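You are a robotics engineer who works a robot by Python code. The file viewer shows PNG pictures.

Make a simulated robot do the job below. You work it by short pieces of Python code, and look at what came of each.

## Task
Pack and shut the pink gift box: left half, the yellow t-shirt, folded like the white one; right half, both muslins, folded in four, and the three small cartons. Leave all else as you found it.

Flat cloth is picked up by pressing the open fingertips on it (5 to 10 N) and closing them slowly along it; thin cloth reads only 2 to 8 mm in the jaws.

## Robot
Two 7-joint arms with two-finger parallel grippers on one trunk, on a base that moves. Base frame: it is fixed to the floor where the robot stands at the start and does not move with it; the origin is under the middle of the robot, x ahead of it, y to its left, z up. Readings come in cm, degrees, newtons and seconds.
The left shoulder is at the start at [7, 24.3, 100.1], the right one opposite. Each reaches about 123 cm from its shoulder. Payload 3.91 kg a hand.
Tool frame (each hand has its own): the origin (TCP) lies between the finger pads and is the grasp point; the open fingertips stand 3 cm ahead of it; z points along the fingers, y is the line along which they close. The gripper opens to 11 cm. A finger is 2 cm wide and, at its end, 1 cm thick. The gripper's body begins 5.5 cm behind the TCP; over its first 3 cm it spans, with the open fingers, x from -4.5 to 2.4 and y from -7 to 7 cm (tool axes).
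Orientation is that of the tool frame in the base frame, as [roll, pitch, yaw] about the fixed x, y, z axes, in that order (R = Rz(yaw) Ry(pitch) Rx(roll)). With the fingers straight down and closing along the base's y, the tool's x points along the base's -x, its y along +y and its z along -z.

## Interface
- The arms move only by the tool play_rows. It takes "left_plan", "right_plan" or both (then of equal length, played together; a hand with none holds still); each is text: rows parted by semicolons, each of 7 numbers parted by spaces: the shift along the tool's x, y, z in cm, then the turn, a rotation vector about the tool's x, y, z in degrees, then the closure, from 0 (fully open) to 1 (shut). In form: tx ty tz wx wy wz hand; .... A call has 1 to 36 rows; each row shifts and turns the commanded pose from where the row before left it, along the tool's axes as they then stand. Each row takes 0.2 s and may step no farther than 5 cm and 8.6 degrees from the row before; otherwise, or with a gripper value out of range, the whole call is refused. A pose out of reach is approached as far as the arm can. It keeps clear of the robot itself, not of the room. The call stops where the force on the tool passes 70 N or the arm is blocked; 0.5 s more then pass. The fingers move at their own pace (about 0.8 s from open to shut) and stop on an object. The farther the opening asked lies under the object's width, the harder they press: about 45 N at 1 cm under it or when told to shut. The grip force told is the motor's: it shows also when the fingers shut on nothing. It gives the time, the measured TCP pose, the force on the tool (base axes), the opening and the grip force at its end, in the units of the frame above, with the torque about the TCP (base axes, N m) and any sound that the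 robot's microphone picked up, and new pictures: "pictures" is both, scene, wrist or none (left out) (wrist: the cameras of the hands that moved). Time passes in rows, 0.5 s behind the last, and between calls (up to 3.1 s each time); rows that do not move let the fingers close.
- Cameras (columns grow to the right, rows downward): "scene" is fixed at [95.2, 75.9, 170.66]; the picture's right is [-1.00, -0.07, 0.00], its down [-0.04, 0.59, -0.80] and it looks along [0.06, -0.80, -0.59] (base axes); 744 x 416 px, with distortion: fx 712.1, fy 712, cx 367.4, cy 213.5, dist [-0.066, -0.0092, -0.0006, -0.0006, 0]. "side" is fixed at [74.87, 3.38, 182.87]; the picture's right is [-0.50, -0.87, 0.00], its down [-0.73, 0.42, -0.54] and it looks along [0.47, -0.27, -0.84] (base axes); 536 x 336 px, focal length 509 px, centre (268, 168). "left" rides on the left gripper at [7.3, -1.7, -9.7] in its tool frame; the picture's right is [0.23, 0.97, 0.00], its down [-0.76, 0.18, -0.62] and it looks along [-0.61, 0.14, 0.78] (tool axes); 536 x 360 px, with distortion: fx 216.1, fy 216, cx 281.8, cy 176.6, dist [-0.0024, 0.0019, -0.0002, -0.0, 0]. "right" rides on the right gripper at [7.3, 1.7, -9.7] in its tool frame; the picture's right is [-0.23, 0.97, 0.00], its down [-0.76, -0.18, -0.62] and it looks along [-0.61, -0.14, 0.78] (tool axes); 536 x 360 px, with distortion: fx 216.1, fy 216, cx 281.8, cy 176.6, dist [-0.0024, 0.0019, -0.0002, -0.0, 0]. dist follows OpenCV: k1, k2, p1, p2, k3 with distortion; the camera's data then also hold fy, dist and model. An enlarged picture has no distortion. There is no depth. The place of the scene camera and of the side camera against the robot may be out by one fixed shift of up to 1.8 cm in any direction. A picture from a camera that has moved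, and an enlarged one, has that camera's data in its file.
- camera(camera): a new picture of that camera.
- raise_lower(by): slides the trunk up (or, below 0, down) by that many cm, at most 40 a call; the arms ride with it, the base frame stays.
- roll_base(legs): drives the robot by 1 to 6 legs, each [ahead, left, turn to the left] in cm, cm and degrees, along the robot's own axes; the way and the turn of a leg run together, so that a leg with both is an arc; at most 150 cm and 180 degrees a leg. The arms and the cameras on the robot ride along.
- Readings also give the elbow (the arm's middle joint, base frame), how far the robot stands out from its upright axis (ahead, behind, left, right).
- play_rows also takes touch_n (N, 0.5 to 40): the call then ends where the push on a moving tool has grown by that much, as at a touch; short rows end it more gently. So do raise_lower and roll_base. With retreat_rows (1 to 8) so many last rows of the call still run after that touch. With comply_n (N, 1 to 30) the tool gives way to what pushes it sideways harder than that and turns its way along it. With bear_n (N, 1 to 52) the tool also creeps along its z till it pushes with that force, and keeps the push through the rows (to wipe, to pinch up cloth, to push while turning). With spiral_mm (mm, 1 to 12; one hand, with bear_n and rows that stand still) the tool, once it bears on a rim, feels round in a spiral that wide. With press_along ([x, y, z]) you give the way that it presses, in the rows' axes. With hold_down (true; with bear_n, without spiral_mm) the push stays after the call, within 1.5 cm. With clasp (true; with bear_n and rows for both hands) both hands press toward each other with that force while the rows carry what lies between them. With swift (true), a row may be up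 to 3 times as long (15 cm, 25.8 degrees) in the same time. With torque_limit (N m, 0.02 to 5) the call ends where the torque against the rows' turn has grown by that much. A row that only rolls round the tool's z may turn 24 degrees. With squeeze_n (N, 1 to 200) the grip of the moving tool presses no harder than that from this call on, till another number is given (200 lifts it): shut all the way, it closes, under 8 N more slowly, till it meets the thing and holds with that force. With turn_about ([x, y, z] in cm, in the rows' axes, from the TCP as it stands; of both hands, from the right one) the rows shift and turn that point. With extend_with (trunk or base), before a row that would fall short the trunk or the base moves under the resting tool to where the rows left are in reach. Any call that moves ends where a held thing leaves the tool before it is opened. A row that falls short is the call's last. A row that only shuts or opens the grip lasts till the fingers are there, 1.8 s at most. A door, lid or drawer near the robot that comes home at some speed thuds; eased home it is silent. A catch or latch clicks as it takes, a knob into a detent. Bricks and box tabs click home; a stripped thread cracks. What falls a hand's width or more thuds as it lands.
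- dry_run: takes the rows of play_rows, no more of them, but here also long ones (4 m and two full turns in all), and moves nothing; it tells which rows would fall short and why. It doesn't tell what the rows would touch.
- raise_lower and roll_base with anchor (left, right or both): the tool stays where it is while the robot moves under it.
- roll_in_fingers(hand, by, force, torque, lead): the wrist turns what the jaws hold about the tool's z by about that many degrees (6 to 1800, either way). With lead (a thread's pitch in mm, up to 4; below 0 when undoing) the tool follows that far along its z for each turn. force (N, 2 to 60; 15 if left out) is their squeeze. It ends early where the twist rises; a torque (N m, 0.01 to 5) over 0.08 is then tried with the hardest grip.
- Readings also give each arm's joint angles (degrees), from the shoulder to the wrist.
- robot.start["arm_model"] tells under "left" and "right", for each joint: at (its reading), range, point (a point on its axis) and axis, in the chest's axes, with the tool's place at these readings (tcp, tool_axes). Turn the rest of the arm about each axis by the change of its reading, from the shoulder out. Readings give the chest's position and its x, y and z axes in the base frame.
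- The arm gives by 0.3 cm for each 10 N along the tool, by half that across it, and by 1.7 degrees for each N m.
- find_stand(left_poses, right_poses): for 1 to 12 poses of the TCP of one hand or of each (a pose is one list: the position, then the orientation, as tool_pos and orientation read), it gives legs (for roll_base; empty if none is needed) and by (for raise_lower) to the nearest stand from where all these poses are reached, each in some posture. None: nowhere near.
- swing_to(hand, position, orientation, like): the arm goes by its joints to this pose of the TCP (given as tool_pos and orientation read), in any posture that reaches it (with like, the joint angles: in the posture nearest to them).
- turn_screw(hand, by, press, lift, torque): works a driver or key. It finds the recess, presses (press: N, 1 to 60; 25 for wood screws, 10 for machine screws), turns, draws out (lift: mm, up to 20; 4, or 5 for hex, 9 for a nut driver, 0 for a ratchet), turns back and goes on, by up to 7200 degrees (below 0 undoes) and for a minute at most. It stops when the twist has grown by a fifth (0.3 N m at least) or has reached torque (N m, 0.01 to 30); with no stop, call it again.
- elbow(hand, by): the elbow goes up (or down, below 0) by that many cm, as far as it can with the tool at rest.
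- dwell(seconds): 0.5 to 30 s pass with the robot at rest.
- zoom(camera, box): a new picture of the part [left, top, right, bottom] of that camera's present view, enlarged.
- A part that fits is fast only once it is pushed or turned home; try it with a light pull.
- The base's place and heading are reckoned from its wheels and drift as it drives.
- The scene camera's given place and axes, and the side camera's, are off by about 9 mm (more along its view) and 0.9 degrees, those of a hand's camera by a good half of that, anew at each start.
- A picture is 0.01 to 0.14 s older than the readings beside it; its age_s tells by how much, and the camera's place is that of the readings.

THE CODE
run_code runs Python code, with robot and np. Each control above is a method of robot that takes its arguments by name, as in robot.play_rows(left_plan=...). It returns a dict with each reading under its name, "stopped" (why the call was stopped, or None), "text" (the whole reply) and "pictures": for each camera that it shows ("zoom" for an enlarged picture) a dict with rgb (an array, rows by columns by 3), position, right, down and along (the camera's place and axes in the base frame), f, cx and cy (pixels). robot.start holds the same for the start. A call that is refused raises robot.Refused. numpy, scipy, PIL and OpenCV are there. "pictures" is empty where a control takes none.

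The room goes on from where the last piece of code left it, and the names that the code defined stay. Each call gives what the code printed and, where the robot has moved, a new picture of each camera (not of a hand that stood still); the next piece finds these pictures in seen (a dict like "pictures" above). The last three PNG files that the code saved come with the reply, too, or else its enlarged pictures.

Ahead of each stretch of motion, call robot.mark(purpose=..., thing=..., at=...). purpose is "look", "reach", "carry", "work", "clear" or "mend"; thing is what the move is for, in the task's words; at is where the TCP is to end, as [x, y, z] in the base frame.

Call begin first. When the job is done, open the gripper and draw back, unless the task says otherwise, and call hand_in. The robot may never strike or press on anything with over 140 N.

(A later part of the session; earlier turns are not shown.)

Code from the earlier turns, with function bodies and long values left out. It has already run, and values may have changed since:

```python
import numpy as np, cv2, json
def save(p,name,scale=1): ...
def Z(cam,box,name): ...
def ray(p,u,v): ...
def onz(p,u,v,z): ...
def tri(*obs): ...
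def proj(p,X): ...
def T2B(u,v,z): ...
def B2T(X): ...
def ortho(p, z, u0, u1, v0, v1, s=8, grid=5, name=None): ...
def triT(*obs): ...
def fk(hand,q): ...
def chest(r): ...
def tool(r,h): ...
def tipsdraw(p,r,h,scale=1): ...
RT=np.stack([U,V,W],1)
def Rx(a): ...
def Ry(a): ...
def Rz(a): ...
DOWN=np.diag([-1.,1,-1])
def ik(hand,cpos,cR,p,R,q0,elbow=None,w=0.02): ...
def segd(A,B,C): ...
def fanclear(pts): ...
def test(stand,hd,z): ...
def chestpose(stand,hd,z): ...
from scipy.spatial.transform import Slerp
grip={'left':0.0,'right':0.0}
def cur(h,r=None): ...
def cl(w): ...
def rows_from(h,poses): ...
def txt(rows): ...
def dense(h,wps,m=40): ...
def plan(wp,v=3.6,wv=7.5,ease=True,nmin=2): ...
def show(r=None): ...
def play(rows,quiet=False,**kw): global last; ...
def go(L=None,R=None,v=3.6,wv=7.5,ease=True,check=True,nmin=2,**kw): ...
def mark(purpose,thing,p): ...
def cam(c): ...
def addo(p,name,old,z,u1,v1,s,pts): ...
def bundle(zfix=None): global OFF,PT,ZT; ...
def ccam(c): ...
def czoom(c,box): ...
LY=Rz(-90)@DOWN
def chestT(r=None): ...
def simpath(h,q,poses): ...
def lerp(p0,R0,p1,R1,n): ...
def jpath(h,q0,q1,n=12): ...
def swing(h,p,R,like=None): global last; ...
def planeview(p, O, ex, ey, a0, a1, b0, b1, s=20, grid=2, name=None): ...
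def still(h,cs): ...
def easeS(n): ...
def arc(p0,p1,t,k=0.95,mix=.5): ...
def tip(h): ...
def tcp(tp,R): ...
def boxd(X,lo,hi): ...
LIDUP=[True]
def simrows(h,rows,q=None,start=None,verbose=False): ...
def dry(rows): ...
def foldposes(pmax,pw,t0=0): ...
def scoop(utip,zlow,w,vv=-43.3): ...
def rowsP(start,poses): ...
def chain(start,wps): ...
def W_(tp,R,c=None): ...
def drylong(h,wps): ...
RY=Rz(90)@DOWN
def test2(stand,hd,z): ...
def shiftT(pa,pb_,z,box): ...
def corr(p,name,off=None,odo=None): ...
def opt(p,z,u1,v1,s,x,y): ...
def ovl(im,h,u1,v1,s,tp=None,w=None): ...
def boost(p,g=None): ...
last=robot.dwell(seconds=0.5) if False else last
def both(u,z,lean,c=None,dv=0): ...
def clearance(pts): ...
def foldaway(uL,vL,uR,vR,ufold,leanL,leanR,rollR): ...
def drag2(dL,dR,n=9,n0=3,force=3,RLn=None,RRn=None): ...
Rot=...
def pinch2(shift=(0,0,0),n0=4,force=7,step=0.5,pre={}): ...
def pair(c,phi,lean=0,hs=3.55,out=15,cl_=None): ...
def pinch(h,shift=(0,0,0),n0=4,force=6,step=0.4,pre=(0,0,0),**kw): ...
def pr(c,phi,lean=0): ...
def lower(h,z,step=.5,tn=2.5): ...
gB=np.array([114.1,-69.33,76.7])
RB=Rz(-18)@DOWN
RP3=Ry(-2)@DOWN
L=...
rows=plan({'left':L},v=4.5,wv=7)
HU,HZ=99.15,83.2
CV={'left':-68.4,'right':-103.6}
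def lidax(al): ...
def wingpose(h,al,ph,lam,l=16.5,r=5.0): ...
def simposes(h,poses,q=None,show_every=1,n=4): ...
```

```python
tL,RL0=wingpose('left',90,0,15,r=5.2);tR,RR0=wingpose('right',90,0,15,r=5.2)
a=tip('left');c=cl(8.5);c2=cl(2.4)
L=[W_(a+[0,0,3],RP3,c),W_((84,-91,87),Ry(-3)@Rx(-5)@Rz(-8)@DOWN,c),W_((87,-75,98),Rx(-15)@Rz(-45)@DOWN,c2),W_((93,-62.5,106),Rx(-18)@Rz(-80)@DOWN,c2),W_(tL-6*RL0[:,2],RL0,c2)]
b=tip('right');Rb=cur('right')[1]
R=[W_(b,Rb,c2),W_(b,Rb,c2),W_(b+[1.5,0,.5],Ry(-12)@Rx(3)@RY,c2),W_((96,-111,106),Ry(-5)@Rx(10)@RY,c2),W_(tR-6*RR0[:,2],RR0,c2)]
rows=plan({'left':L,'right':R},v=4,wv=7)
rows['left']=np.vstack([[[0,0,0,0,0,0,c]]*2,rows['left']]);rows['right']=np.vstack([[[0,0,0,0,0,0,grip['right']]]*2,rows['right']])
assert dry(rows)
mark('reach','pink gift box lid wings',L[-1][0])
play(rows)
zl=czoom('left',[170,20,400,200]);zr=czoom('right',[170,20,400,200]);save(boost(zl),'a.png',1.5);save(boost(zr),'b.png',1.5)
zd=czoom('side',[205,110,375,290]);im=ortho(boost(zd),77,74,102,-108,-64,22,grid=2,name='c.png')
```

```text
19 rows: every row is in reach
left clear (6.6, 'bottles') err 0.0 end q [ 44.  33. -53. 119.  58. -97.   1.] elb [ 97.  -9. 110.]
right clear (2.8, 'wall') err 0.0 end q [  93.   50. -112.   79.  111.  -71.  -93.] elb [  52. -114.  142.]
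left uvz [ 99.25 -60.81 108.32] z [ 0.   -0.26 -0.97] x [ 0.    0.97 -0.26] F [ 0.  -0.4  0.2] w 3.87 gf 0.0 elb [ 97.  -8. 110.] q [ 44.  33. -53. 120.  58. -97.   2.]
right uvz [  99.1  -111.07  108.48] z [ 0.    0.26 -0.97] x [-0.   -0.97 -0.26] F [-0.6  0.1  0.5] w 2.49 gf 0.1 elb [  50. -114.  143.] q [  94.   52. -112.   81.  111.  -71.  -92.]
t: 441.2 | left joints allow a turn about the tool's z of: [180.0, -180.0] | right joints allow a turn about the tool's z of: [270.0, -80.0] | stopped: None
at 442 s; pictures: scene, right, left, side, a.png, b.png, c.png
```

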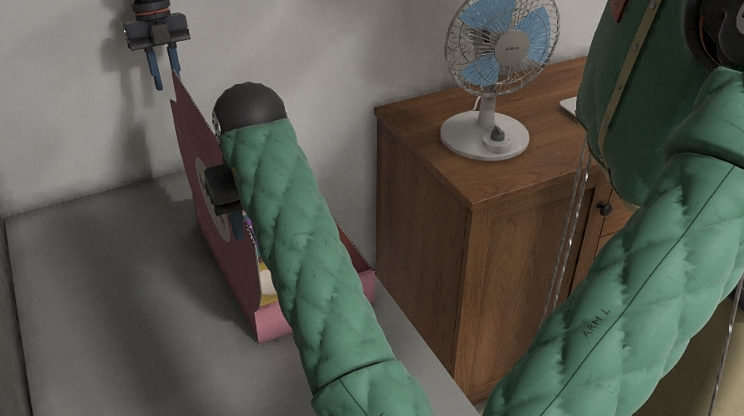

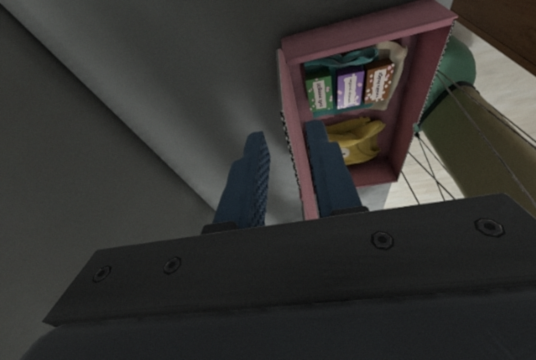

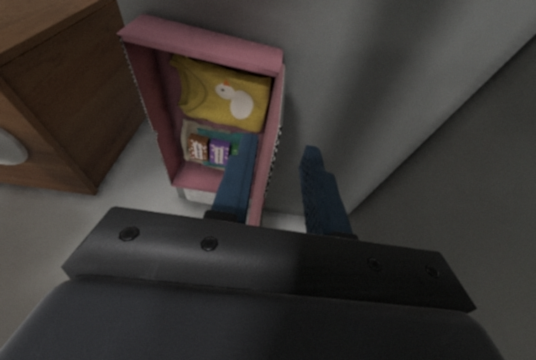

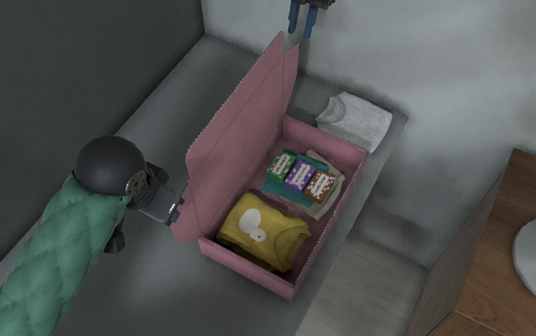

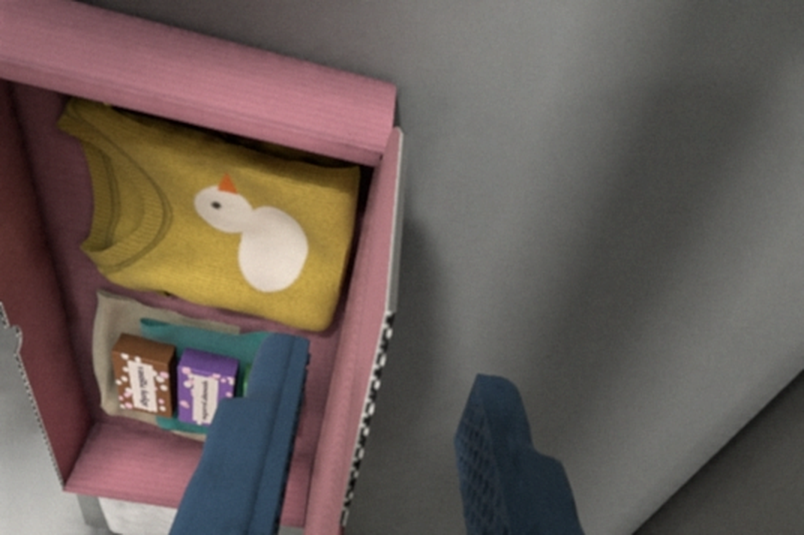

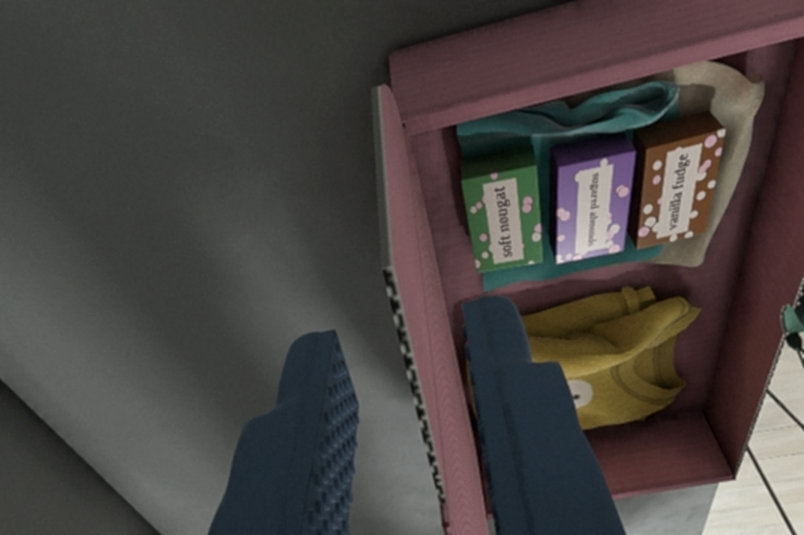

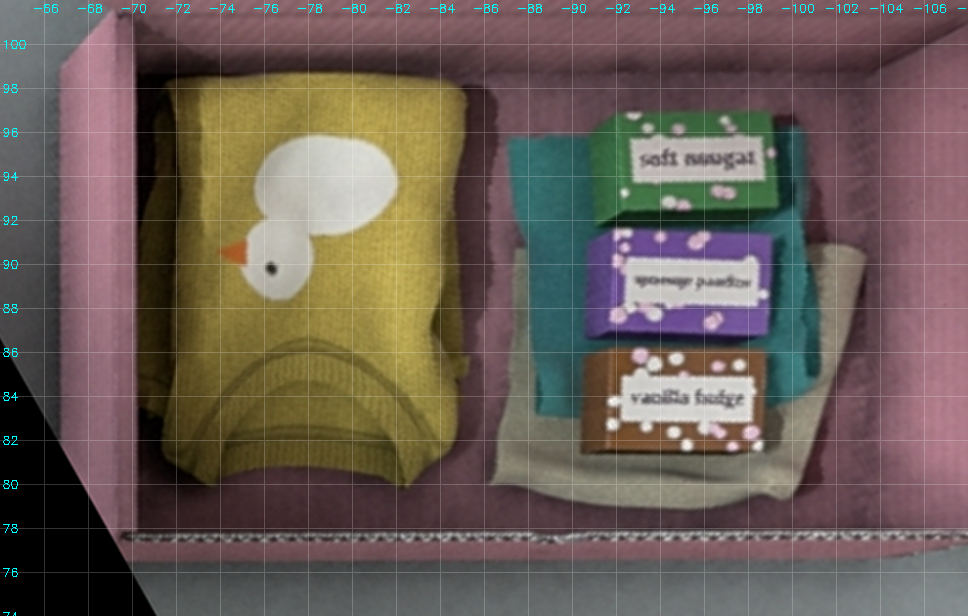

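```python
print(np.round(B2T(onz(zl,391/1.5,312/1.5,102.3)),2),np.round(B2T(onz(zr,390/1.5,268/1.5,102.4)),2))
print(np.round(B2T(onz(zl,397/1.5,140/1.5,93.0)),2),np.round(B2T(onz(zr,377/1.5,100/1.5,93.0)),2))
def wingwp(ph,c,lam=None,r=5.2,l=16.5,al=90):
    lam=15+6*ph/115 if lam is None else lam
    return [W_(*wingpose(h,al,ph,lam,r=r,l=l),c) for h in('left','right')]
c=cl(.7)
ws=[wingwp(0,cl(2.4))]+[wingwp(ph,c) for ph in np.linspace(0,115,12)[1:]]
rows=plan({'left':[w[0] for w in ws],'right':[w[1] for w in ws]},v=3,wv=6)
LIDUP[0]=False;print(dry(rows));LIDUP[0]=True
```

```text
[ 99.18 -61.75 102.3 ] [  99.38 -110.09  102.4 ]
[ 98.94 -61.87  93.  ] [  99.45 -109.87   93.  ]
24 rows: every row is in reach
left clear (6.2, 'bottles') err 0.0 end q [  55.   17.  -77.  108.   42. -115.  129.] elb [100. -26. 113.]
right clear (3.9, 'wall') err 0.0 end q [  93.   57. -119.  108.   62.  -53.   64.] elb [  46. -116.  142.]
True
at 442 s; pictures: scene, side
```

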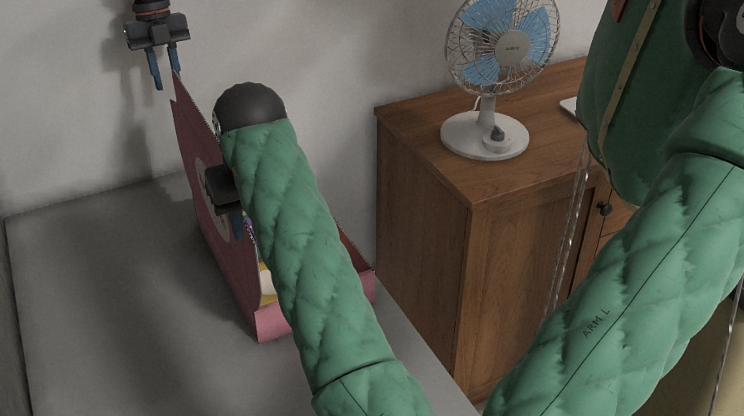

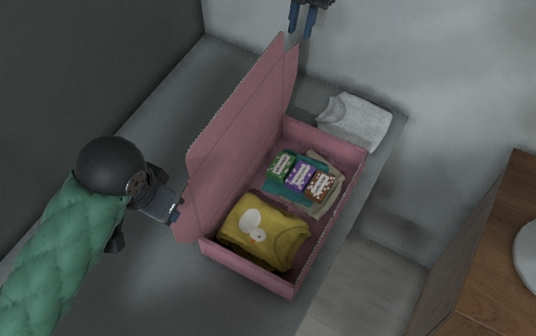

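```python
HUs={'left':99.12,'right':99.3};CV={'left':-68.45,'right':-103.4}
def wingpose(h,al,ph,lam,l=16.5,r=5.0):
    e,n=lidax(al);s=1 if h=='left' else -1;p=np.radians(ph);la=np.radians(lam)
    d=np.array([0,s,0])*np.cos(p)+n*np.sin(p)
    z=-e*np.cos(la)-d*np.sin(la);x=d*np.cos(la)-e*np.sin(la)
    return np.array([HUs[h],CV[h],HZ])+l*e+r*d,np.c_[x,np.cross(z,x),z]
w0=wingwp(0,cl(2.0),r=5.1)
LIDUP[0]=False
mark('reach','pink gift box lid wings',w0[0][0])
go(L=[w0[0]],R=[w0[1]],v=2.2,squeeze_n=200)
F0={h:np.array(last[h+'_force']) if h+'_force' in last else None for h in('left','right')}
print([k for k in last.keys()])
```

```text
5 rows: every row is in reach
left clear (6.2, 'bottles') err 0.0 end q [ 42.  31. -56. 115.  54. -93.   0.] elb [ 96. -10. 108.]
right clear (5.9, 'wall') err 0.0 end q [  89.   49. -113.   79.  111.  -67.  -93.] elb [  53. -114.  140.]
left uvz [ 99.07 -62.55 102.52] z [-0.   -0.26 -0.97] x [ 0.    0.97 -0.26] F [ 0.4 -0.3  0.3] w 2.04 gf 0.1 elb [ 96.  -9. 108.] q [ 42.  32. -56. 116.  54. -93.   0.]
right uvz [  99.24 -109.28  102.54] z [-0.    0.26 -0.97] x [ 0.   -0.97 -0.26] F [-0.4 -0.   0.5] w 2.01 gf 0.0 elb [  52. -114.  141.] q [  90.   50. -113.   80.  110.  -67.  -92.]
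t: 443.4 | left joints allow a turn about the tool's z of: [180.0, -200.0] | right joints allow a turn about the tool's z of: [270.0, -80.0] | stopped: None
['stopped', 'text', 't', 'left_tool_pos', 'left_orientation', 'left_ft_force', 'left_wrist_torque', 'left_width', 'left_gripper_force', 'left_joint angles', 'left_elbow', 'right_tool_pos', 'right_orientation', 'right_ft_force', 'right_wrist_torque', 'right_width', 'right_gripper_force', 'right_joint angles', 'right_elbow', "left joints allow a turn about the tool's z of", "right joints allow a turn about the tool's z of", 'trunk travel left (down, up)', 'robot x, y, heading', 'stands out', 'chest position', 'chest axes', 'pictures']
at 443 s; pictures: scene, right, left, side
```

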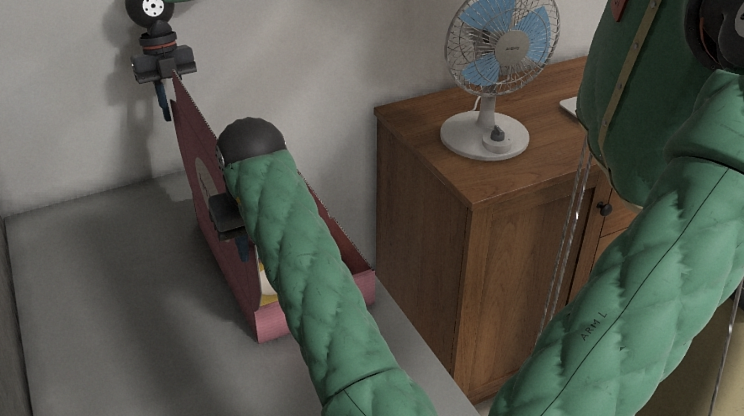

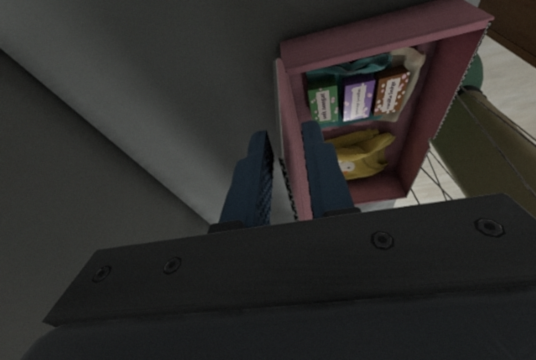

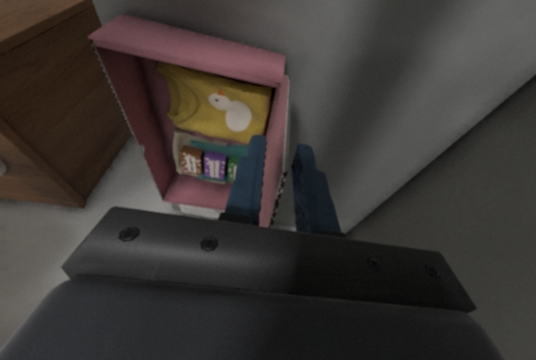

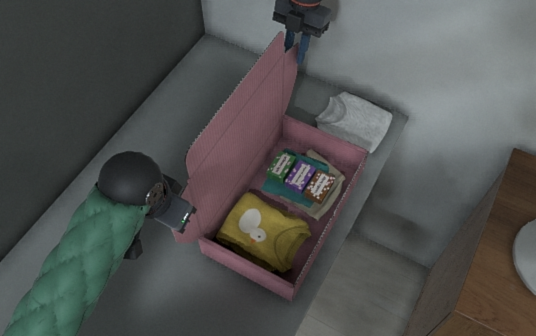

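```python
def ft():
    for h in('left','right'): print(h,'F',np.round(RT.T@np.array(last[h+'_ft_force']),2),'T',np.round(RT.T@np.array(last[h+'_wrist_torque']),3))
ft()
c=cl(.7)
ws=[wingwp(ph,c,r=5.1) for ph in np.linspace(0,50,6)[1:]]
rows=plan({'left':[w[0] for w in ws],'right':[w[1] for w in ws]},v=2,wv=5)
rows={h:np.vstack([[[0,0,0,0,0,0,c]],r]) for h,r in rows.items()}
assert dry(rows)
mark('work','pink gift box lid wings',ws[-1][0][0])
play(rows);ft()
zl=czoom('left',[170,20,400,200]);zr=czoom('right',[170,20,400,200]);save(boost(zl),'a.png',1.5);save(boost(zr),'b.png',1.5)
```

```text
left F [ 0.38 -0.34  0.3 ] T [ 0.057  0.036 -0.02 ]
right F [-0.36 -0.02  0.5 ] T [-0.027 -0.065  0.   ]
14 rows: every row is in reach
left clear (6.8, 'bottles') err 0.0 end q [  34.   23.  -53.  120.   31. -105.   48.] elb [ 90. -15. 101.]
right clear (4.2, 'wall') err 0.0 end q [  93.   57. -118.   94.  101.  -50.  -35.] elb [  45. -116.  142.]
left uvz [ 94.57 -64.61 102.5 ] z [ 0.23 -0.19 -0.95] x [-0.73  0.61 -0.3 ] F [0.1 3.6 0.3] w 0.75 gf 3.4 elb [ 90. -14. 101.] q [  34.   23.  -54.  121.   31. -105.   49.]
right uvz [  94.76 -107.38  102.56] z [ 0.23  0.2  -0.95] x [-0.73 -0.61 -0.3 ] F [ 0.4 -4.1  1.2] w 0.78 gf 2.6 elb [  44. -116.  143.] q [  94.   58. -118.   95.  101.  -50.  -34.]
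t: 446.9 | left joints allow a turn about the tool's z of: [280.0, -130.0] | right joints allow a turn about the tool's z of: [210.0, -130.0] | stopped: None
left F [0.05 3.58 0.3 ] T [ 0.027  0.065 -0.08 ]
right F [ 0.44 -4.12  1.2 ] T [-0.082  0.038  0.07 ]
at 447 s; pictures: scene, right, left, side, a.png, b.png
```

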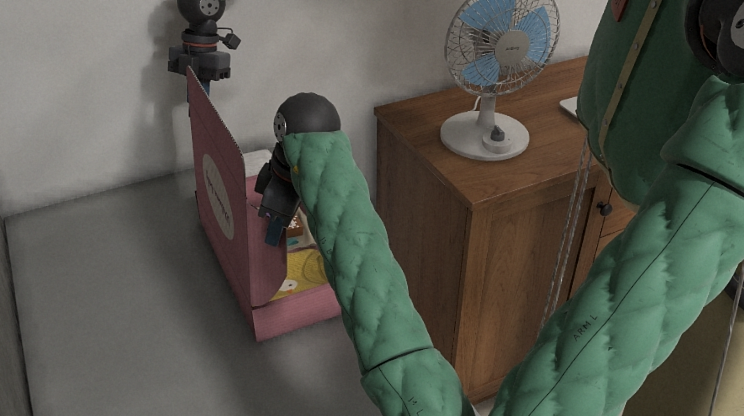

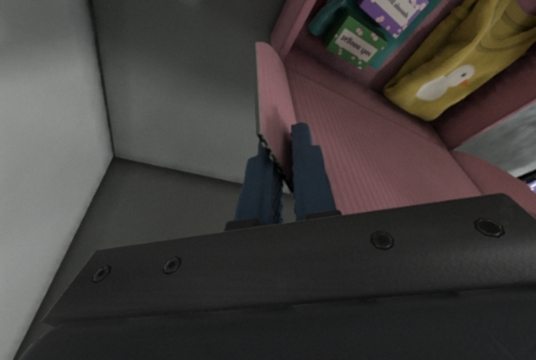

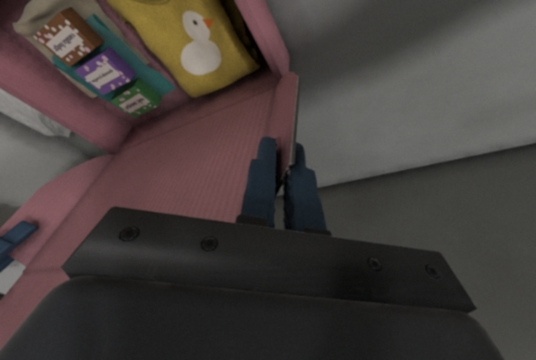

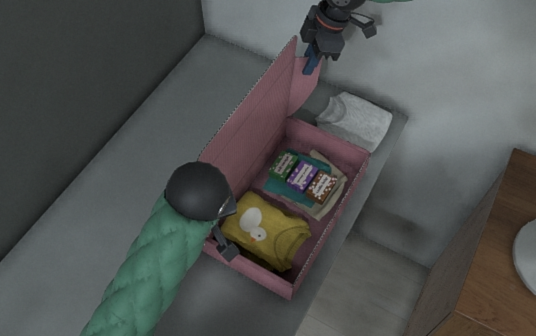

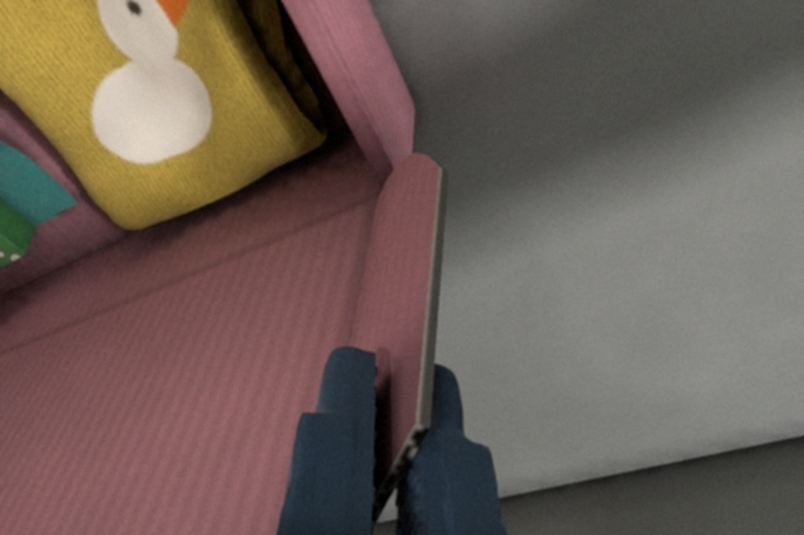

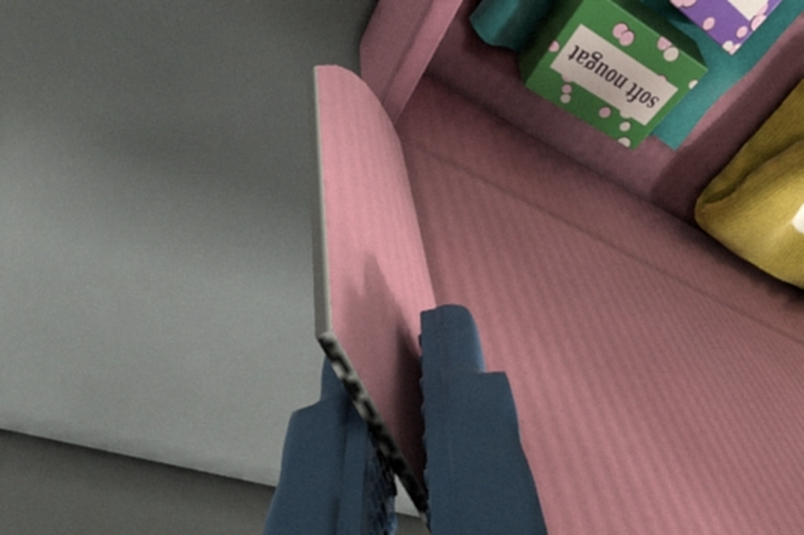

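```python
def wingwp(ph,c,lam=None,r=5.1,l=16.5,al=90,du=0):
    lam=15+6*ph/115 if lam is None else lam
    out=[]
    for h in('left','right'):
        t,R=wingpose(h,al,ph,lam,r=r,l=l);out.append(W_(t+[du,0,0],R,c))
    return out
for top,lamT in((120,24),(135,26)):
    ws=[wingwp(ph,c,lam=17.6+(lamT-17.6)*(ph-50)/(top-50),du=-.7*min(1,(ph-50)/30)) for ph in np.linspace(50,top,9)[1:]]
    rows=plan({'left':[w[0] for w in ws],'right':[w[1] for w in ws]},v=2,wv=5.5)
    print(top,dry(rows))
```

```text
15 rows: every row is in reach
left clear (14.2, 'bottles') err 0.0 end q [  60.   16.  -82.  106.   46. -115.  137.] elb [102. -28. 116.]
right clear (3.7, 'wall') err 0.0 end q [  92.   57. -117.  110.   56.  -55.   73.] elb [  46. -116.  141.]
120 True
18 rows: every row is in reach
left clear (14.1, 'bottles') err 0.0 end q [  65.   13.  -87.  101.   55. -115.  154.] elb [103. -31. 120.]
right clear (3.7, 'wall') err 0.0 end q [  90.   54. -115.  110.   52.  -64.   91.] elb [  48. -115.  140.]
135 True
at 447 s; pictures: scene, side
```

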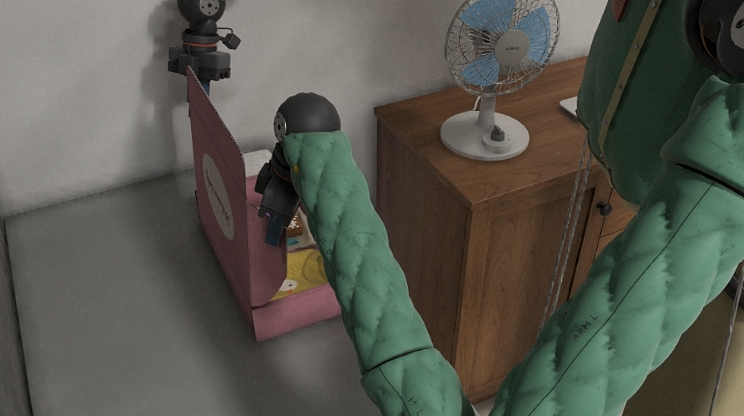

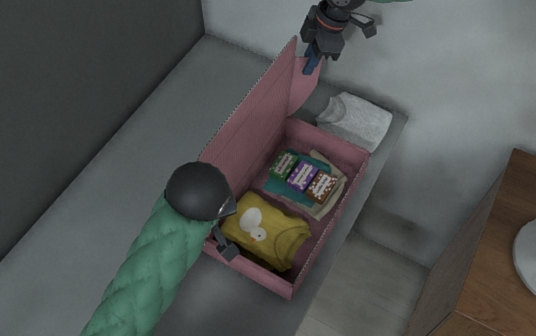

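```python
top,lamT=118,24
ws=[wingwp(ph,c,lam=17.6+(lamT-17.6)*(ph-50)/(top-50),du=-.7*min(1,(ph-50)/30)) for ph in np.linspace(50,top,9)[1:]]
rows=plan({'left':[w[0] for w in ws],'right':[w[1] for w in ws]},v=2,wv=5.5)
assert dry(rows)
mark('work','pink gift box lid wings',ws[-1][0][0])
play(rows);ft()
zl=czoom('left',[130,0,440,208]);zr=czoom('right',[130,0,440,208]);save(boost(zl),'a.png',1.5);save(boost(zr),'b.png',1.5)
```

```text
15 rows: every row is in reach
left clear (14.1, 'bottles') err 0.0 end q [  59.   16.  -82.  107.   44. -115.  135.] elb [101. -28. 115.]
right clear (3.7, 'wall') err 0.0 end q [  92.   57. -118.  110.   56.  -54.   70.] elb [  45. -116.  141.]
left uvz [ 92.79 -66.56 102.6 ] z [ 0.32 -0.11 -0.94] x [-0.89  0.29 -0.34] F [0.1 2.9 1. ] w 0.72 gf 1.7 elb [ 87. -19.  98.] q [  32.   17.  -53.  120.   20. -113.   67.]
right uvz [  92.98 -105.31  102.55] z [ 0.32  0.1  -0.94] x [-0.9  -0.29 -0.34] F [ 0.1 -2.9  0. ] w 0.75 gf 1.6 elb [  42. -116.  143.] q [  96.   60. -121.  102.   87.  -44.   -1.]
t: 449.0 | left joints allow a turn about the tool's z of: [300.0, -120.0] | right joints allow a turn about the tool's z of: [170.0, -170.0] | stopped in row 6 (left hand): the held thing left the tool; the commanded pose is now the measured one | stopped: stopped in row 6 (left hand): the held thing left the tool; the commanded pose is now the measured one
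left F [0.14 2.95 1.  ] T [ 0.05   0.005 -0.03 ]
right F [ 0.14 -2.88  0.  ] T [ 0.002 -0.036  0.04 ]
at 449 s; pictures: scene, right, left, side, a.png, b.png
```

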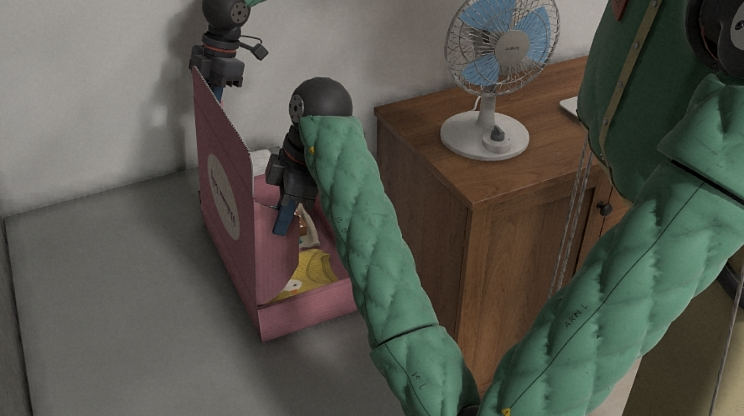

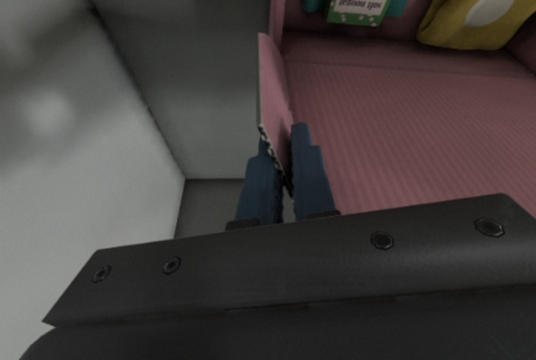

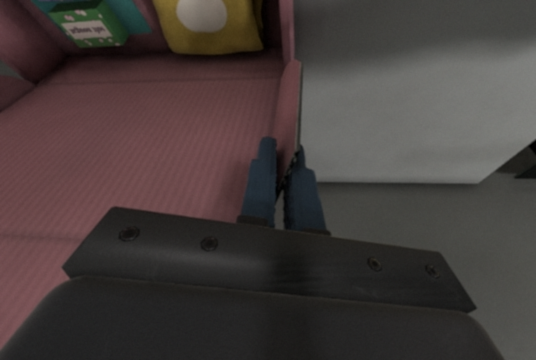

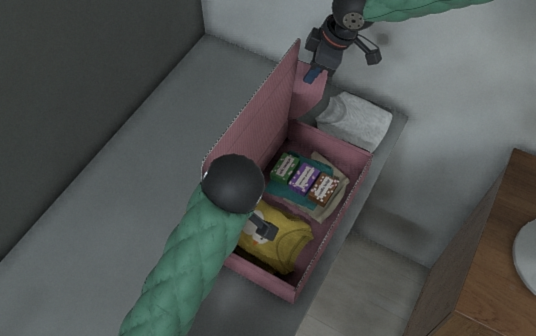

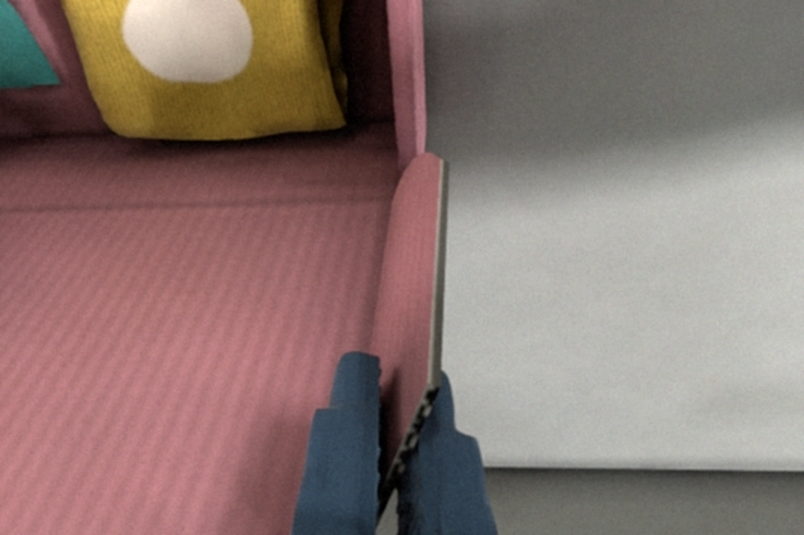

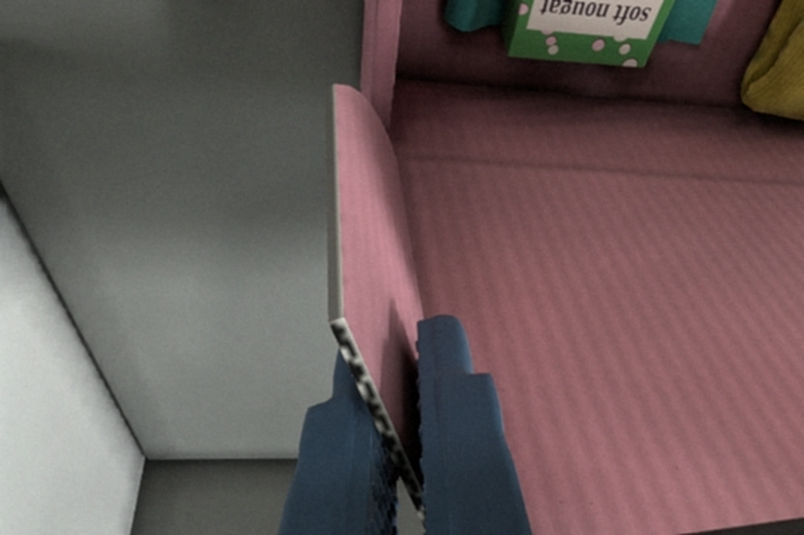

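```python
zd=czoom('side',[205,110,385,305]);ortho(boost(zd),83.2,72,102,-108,-64,22,grid=2,name='a.png')
zd2=czoom('side',[260,25,340,135]);save(boost(zd2),'b.png',2)
zs2=czoom('scene',[180,55,300,345]);save(boost(zs2),'c.png',1.6)
```

```text
at 449 s; pictures: a.png, b.png, c.png
```

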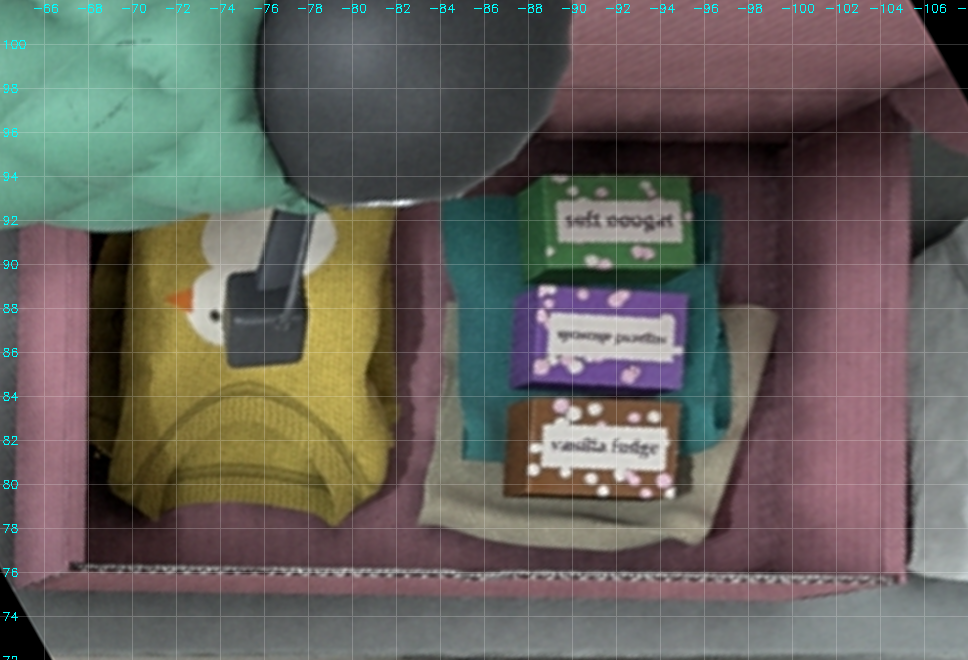

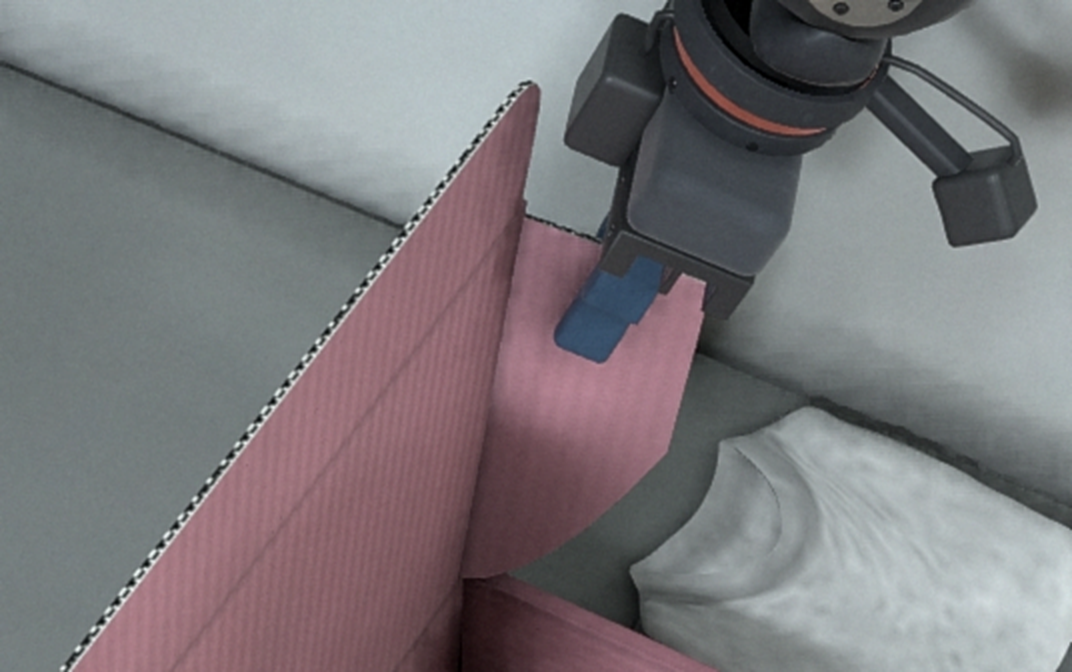

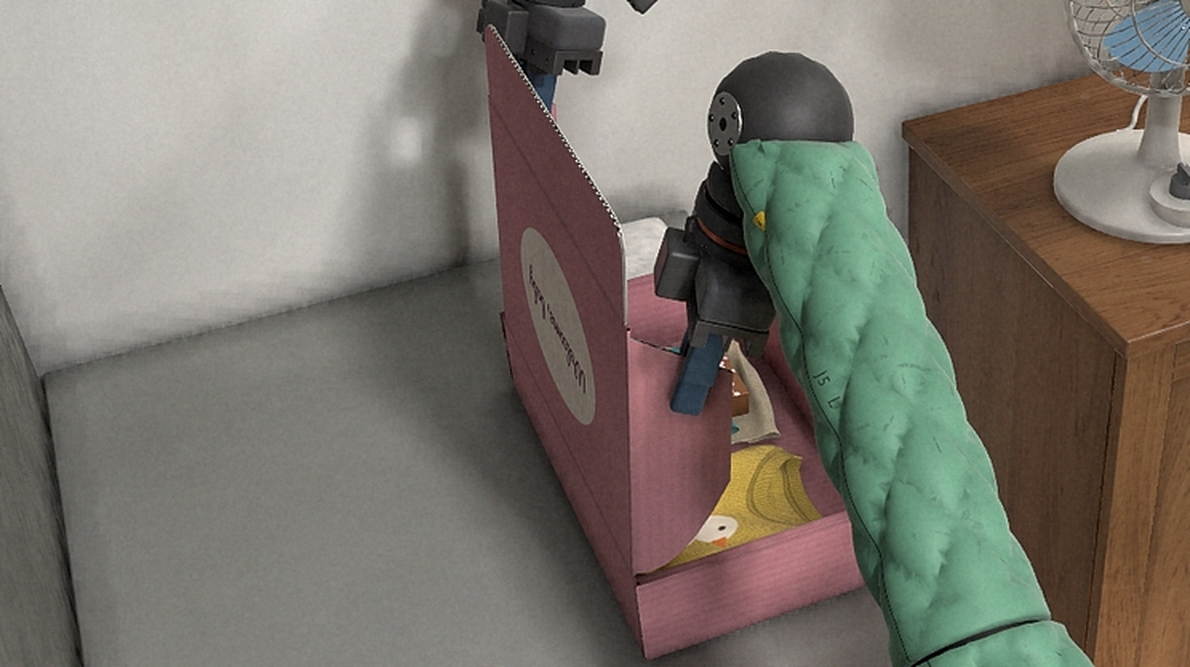

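```python
c=cl(1.3);top=122
ws=[wingwp(ph,c,lam=19.8+(24-19.8)*(ph-72)/(top-72),du=-.5*max(0,1-(ph-72)/25),r=4.9) for ph in np.linspace(72,top,7)[1:]]
rows=plan({'left':[w[0] for w in ws],'right':[w[1] for w in ws]},v=2,wv=5.5)
assert dry(rows)
mark('work','pink gift box lid wings',ws[-1][0][0])
play(rows);ft()
zl=czoom('left',[130,0,440,208]);zr=czoom('right',[130,0,440,208]);save(boost(zl),'a.png',1.5);save(boost(zr),'b.png',1.5)
```

```text
12 rows: every row is in reach
left clear (15.6, 'table') err 0.0 end q [  60.   16.  -82.  105.   46. -115.  138.] elb [102. -28. 116.]
right clear (3.8, 'wall') err 0.0 end q [  92.   56. -117.  109.   56.  -56.   75.] elb [  47. -116.  141.]
left uvz [ 93.95 -71.64 102.46] z [ 0.35  0.22 -0.91] x [-0.77 -0.49 -0.41] F [-0.   2.8  0.3] w 1.35 gf 0.9 elb [101. -27. 116.] q [  60.   16.  -81.  106.   45. -116.  139.]
right uvz [  94.01 -100.16  102.47] z [ 0.34 -0.22 -0.91] x [-0.77  0.49 -0.41] F [-0.6 -3.6  0.7] w 1.38 gf 1.2 elb [  46. -115.  142.] q [  93.   56. -118.  111.   55.  -57.   76.]
t: 451.9 | left joints allow a turn about the tool's z of: [330.0, -30.0] | right joints allow a turn about the tool's z of: [100.0, -260.0] | stopped: None
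left F [-0.05  2.83  0.3 ] T [0.096 0.024 0.05 ]
right F [-0.64 -3.58  0.7 ] T [ 0.051 -0.031  0.03 ]
at 452 s; pictures: scene, right, left, side, a.png, b.png
```

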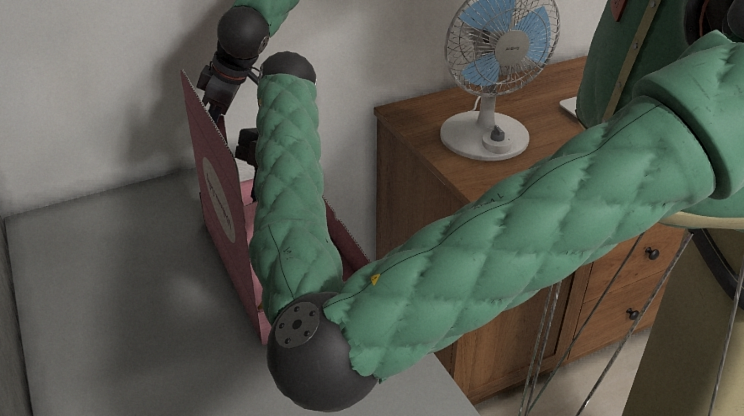

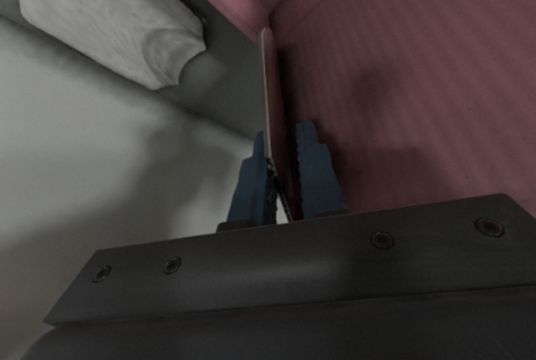

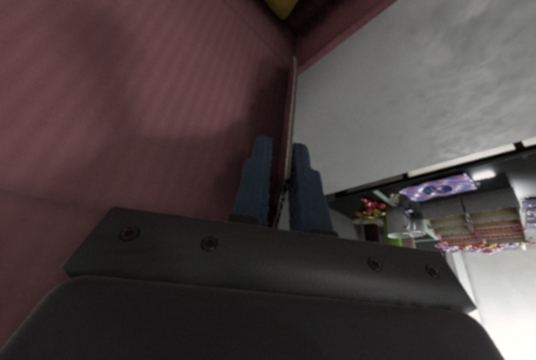

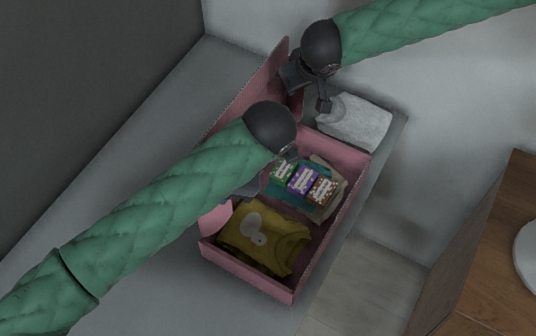

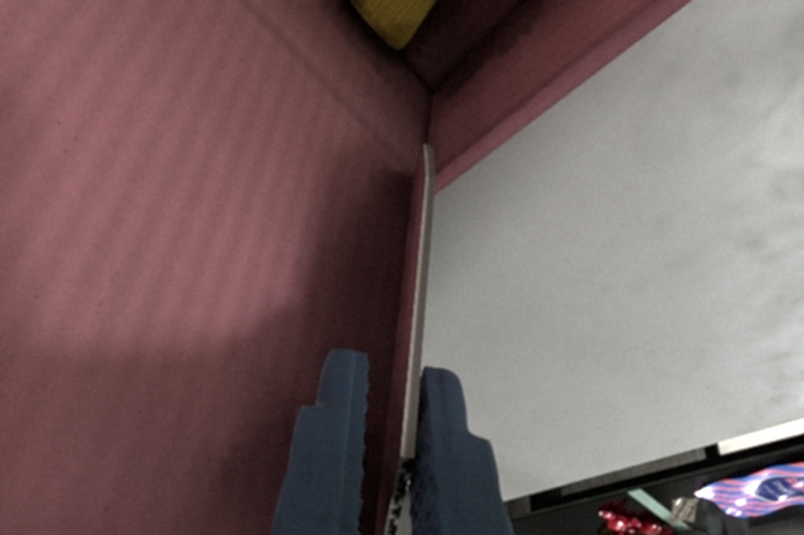

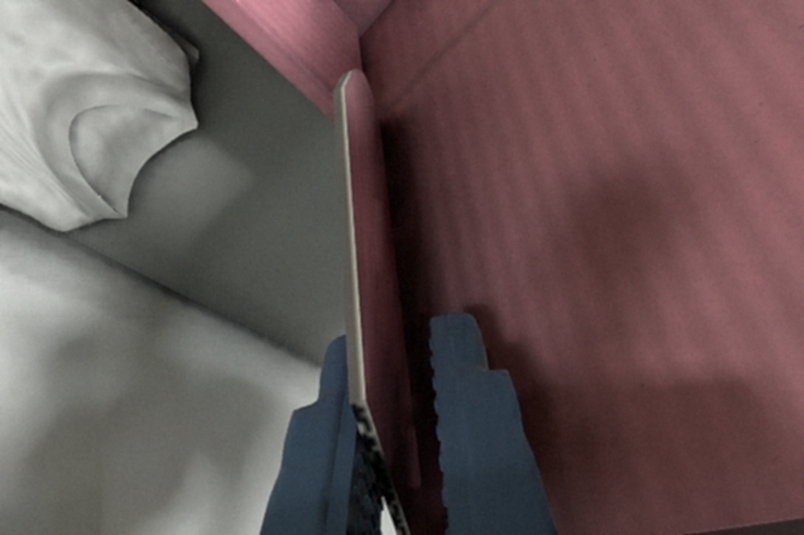

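```python
ws=[wingwp(ph,c,lam=19.8+(24-19.8)*(ph-72)/(122-72),r=4.9) for ph in(114,106,98)]
rows=plan({'left':[w[0] for w in ws],'right':[w[1] for w in ws]},v=2,wv=5.5)
rows={h:np.vstack([r,[[0,0,0,0,0,0,c]]*2]) for h,r in rows.items()}
assert dry(rows)
mark('work','pink gift box lid wings',ws[-1][0][0])
play(rows);ft()
zl=czoom('left',[130,0,440,208]);zr=czoom('right',[130,0,440,208]);save(boost(zl),'a.png',1.5);save(boost(zr),'b.png',1.5)
```

```text
9 rows: every row is in reach
left clear (19.9, 'bottles') err 0.0 end q [  62.   21.  -86.  113.   45. -105.  119.] elb [104. -23. 118.]
right clear (3.9, 'wall') err 0.0 end q [  95.   58. -121.  107.   68.  -46.   41.] elb [  44. -116.  143.]
left uvz [ 93.19 -69.3  102.49] z [ 0.37  0.05 -0.93] x [-0.92 -0.13 -0.37] F [-0.3  0.7  0.2] w 1.35 gf 0.7 elb [106. -24. 125.] q [ 71.  22. -94. 114.  51. -99. 125.]
right uvz [  93.46 -102.56  102.51] z [ 0.37 -0.05 -0.93] x [-0.92  0.13 -0.38] F [-0.6 -0.8  1. ] w 1.35 gf 0.5 elb [  43. -116.  143.] q [  95.   59. -121.  108.   67.  -46.   42.]
t: 454.0 | left joints allow a turn about the tool's z of: [320.0, -60.0] | right joints allow a turn about the tool's z of: [130.0, -220.0] | stopped: None
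left F [-0.31  0.65  0.2 ] T [0.106 0.041 0.05 ]
right F [-0.6  -0.81  1.  ] T [-0.039 -0.046  0.02 ]
at 454 s; pictures: scene, right, left, side, a.png, b.png
```

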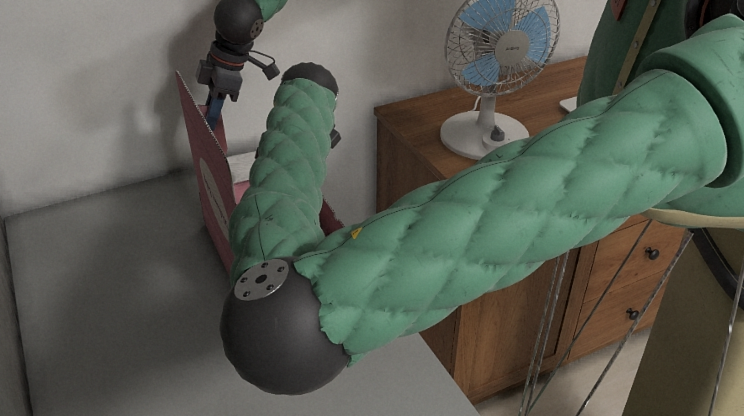

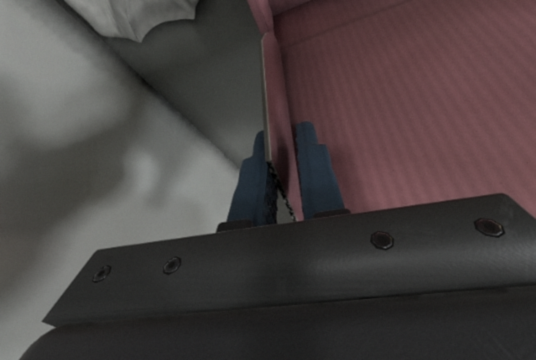

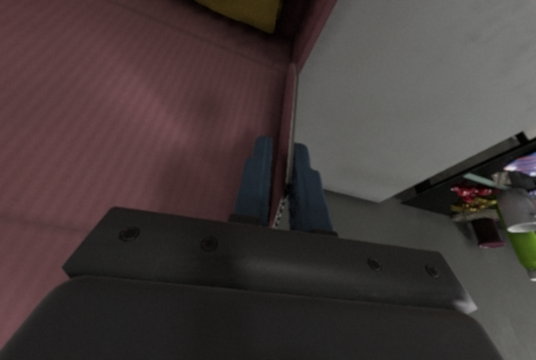

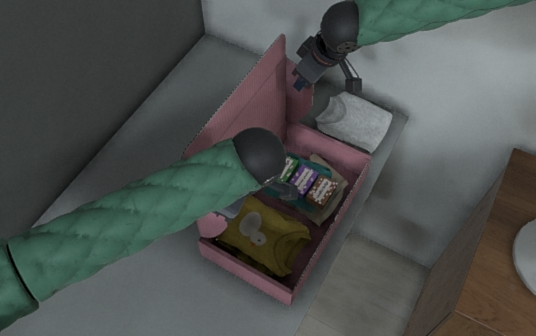

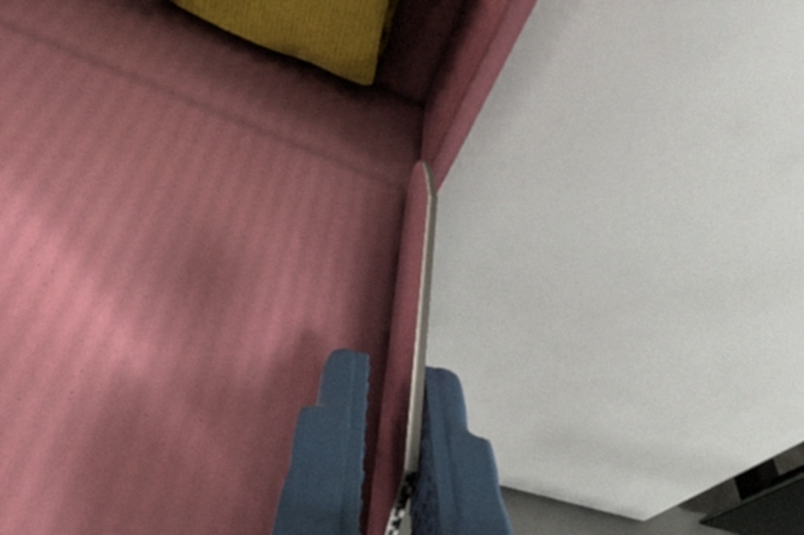

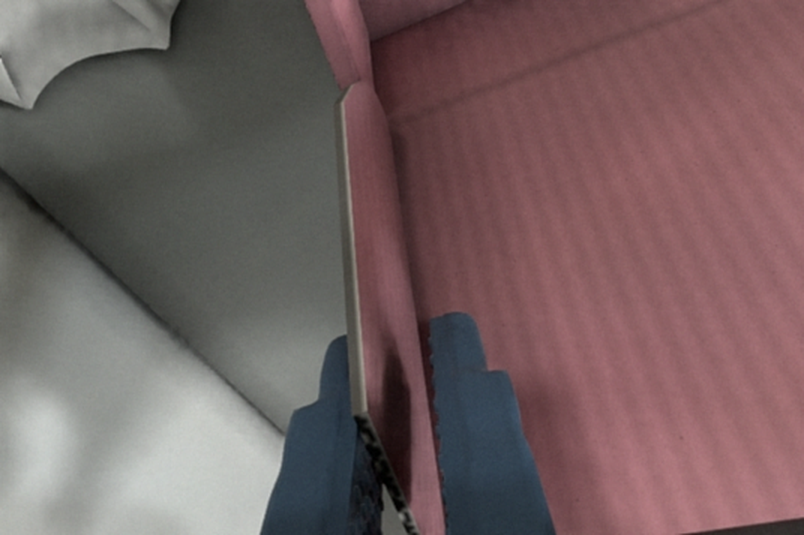

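```python
def wingwp2(php,pho,c,lam,r=4.9,l=16.5):
    return [W_(wingpose(h,90,php,lam,r=r,l=l)[0],wingpose(h,90,pho,lam)[1],c) for h in('left','right')]
ws=[wingwp2(108,104,c,23),wingwp2(119,111,c,24),wingwp2(131,117,c,25)]
rows=plan({'left':[w[0] for w in ws],'right':[w[1] for w in ws]},v=1.2,wv=5)
assert dry(rows)
mark('work','pink gift box lid wings',ws[-1][0][0])
play(rows);ft()
zl=czoom('left',[130,0,440,208]);zr=czoom('right',[130,0,440,208]);save(boost(zl),'a.png',1.5);save(boost(zr),'b.png',1.5)
```

```text
6 rows: every row is in reach
left clear (24.5, 'wall') err 0.0 end q [  69.   16.  -92.  105.   52. -107.  139.] elb [105. -29. 123.]
right clear (3.9, 'wall') err 0.0 end q [  92.   56. -118.  109.   55.  -54.   71.] elb [  47. -116.  141.]
left uvz [ 94.21 -72.2  102.38] z [ 0.37  0.19 -0.91] x [-0.81 -0.41 -0.42] F [-0.1  2.5  1.1] w 1.35 gf 1.2 elb [105. -29. 125.] q [  72.   16.  -95.  106.   55. -106.  142.]
right uvz [ 94.39 -99.62 102.44] z [ 0.37 -0.2  -0.91] x [-0.81  0.41 -0.42] F [-0.4 -3.4  0.9] w 1.38 gf 1.8 elb [  46. -115.  142.] q [  93.   56. -119.  111.   54.  -55.   73.]
t: 455.7 | left joints allow a turn about the tool's z of: [320.0, -40.0] | right joints allow a turn about the tool's z of: [110.0, -250.0] | stopped: None
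left F [-0.12  2.52  1.1 ] T [0.081 0.057 0.06 ]
right F [-0.4  -3.38  0.9 ] T [-0.094 -0.06  -0.04 ]
at 456 s; pictures: scene, right, left, side, a.png, b.png
```

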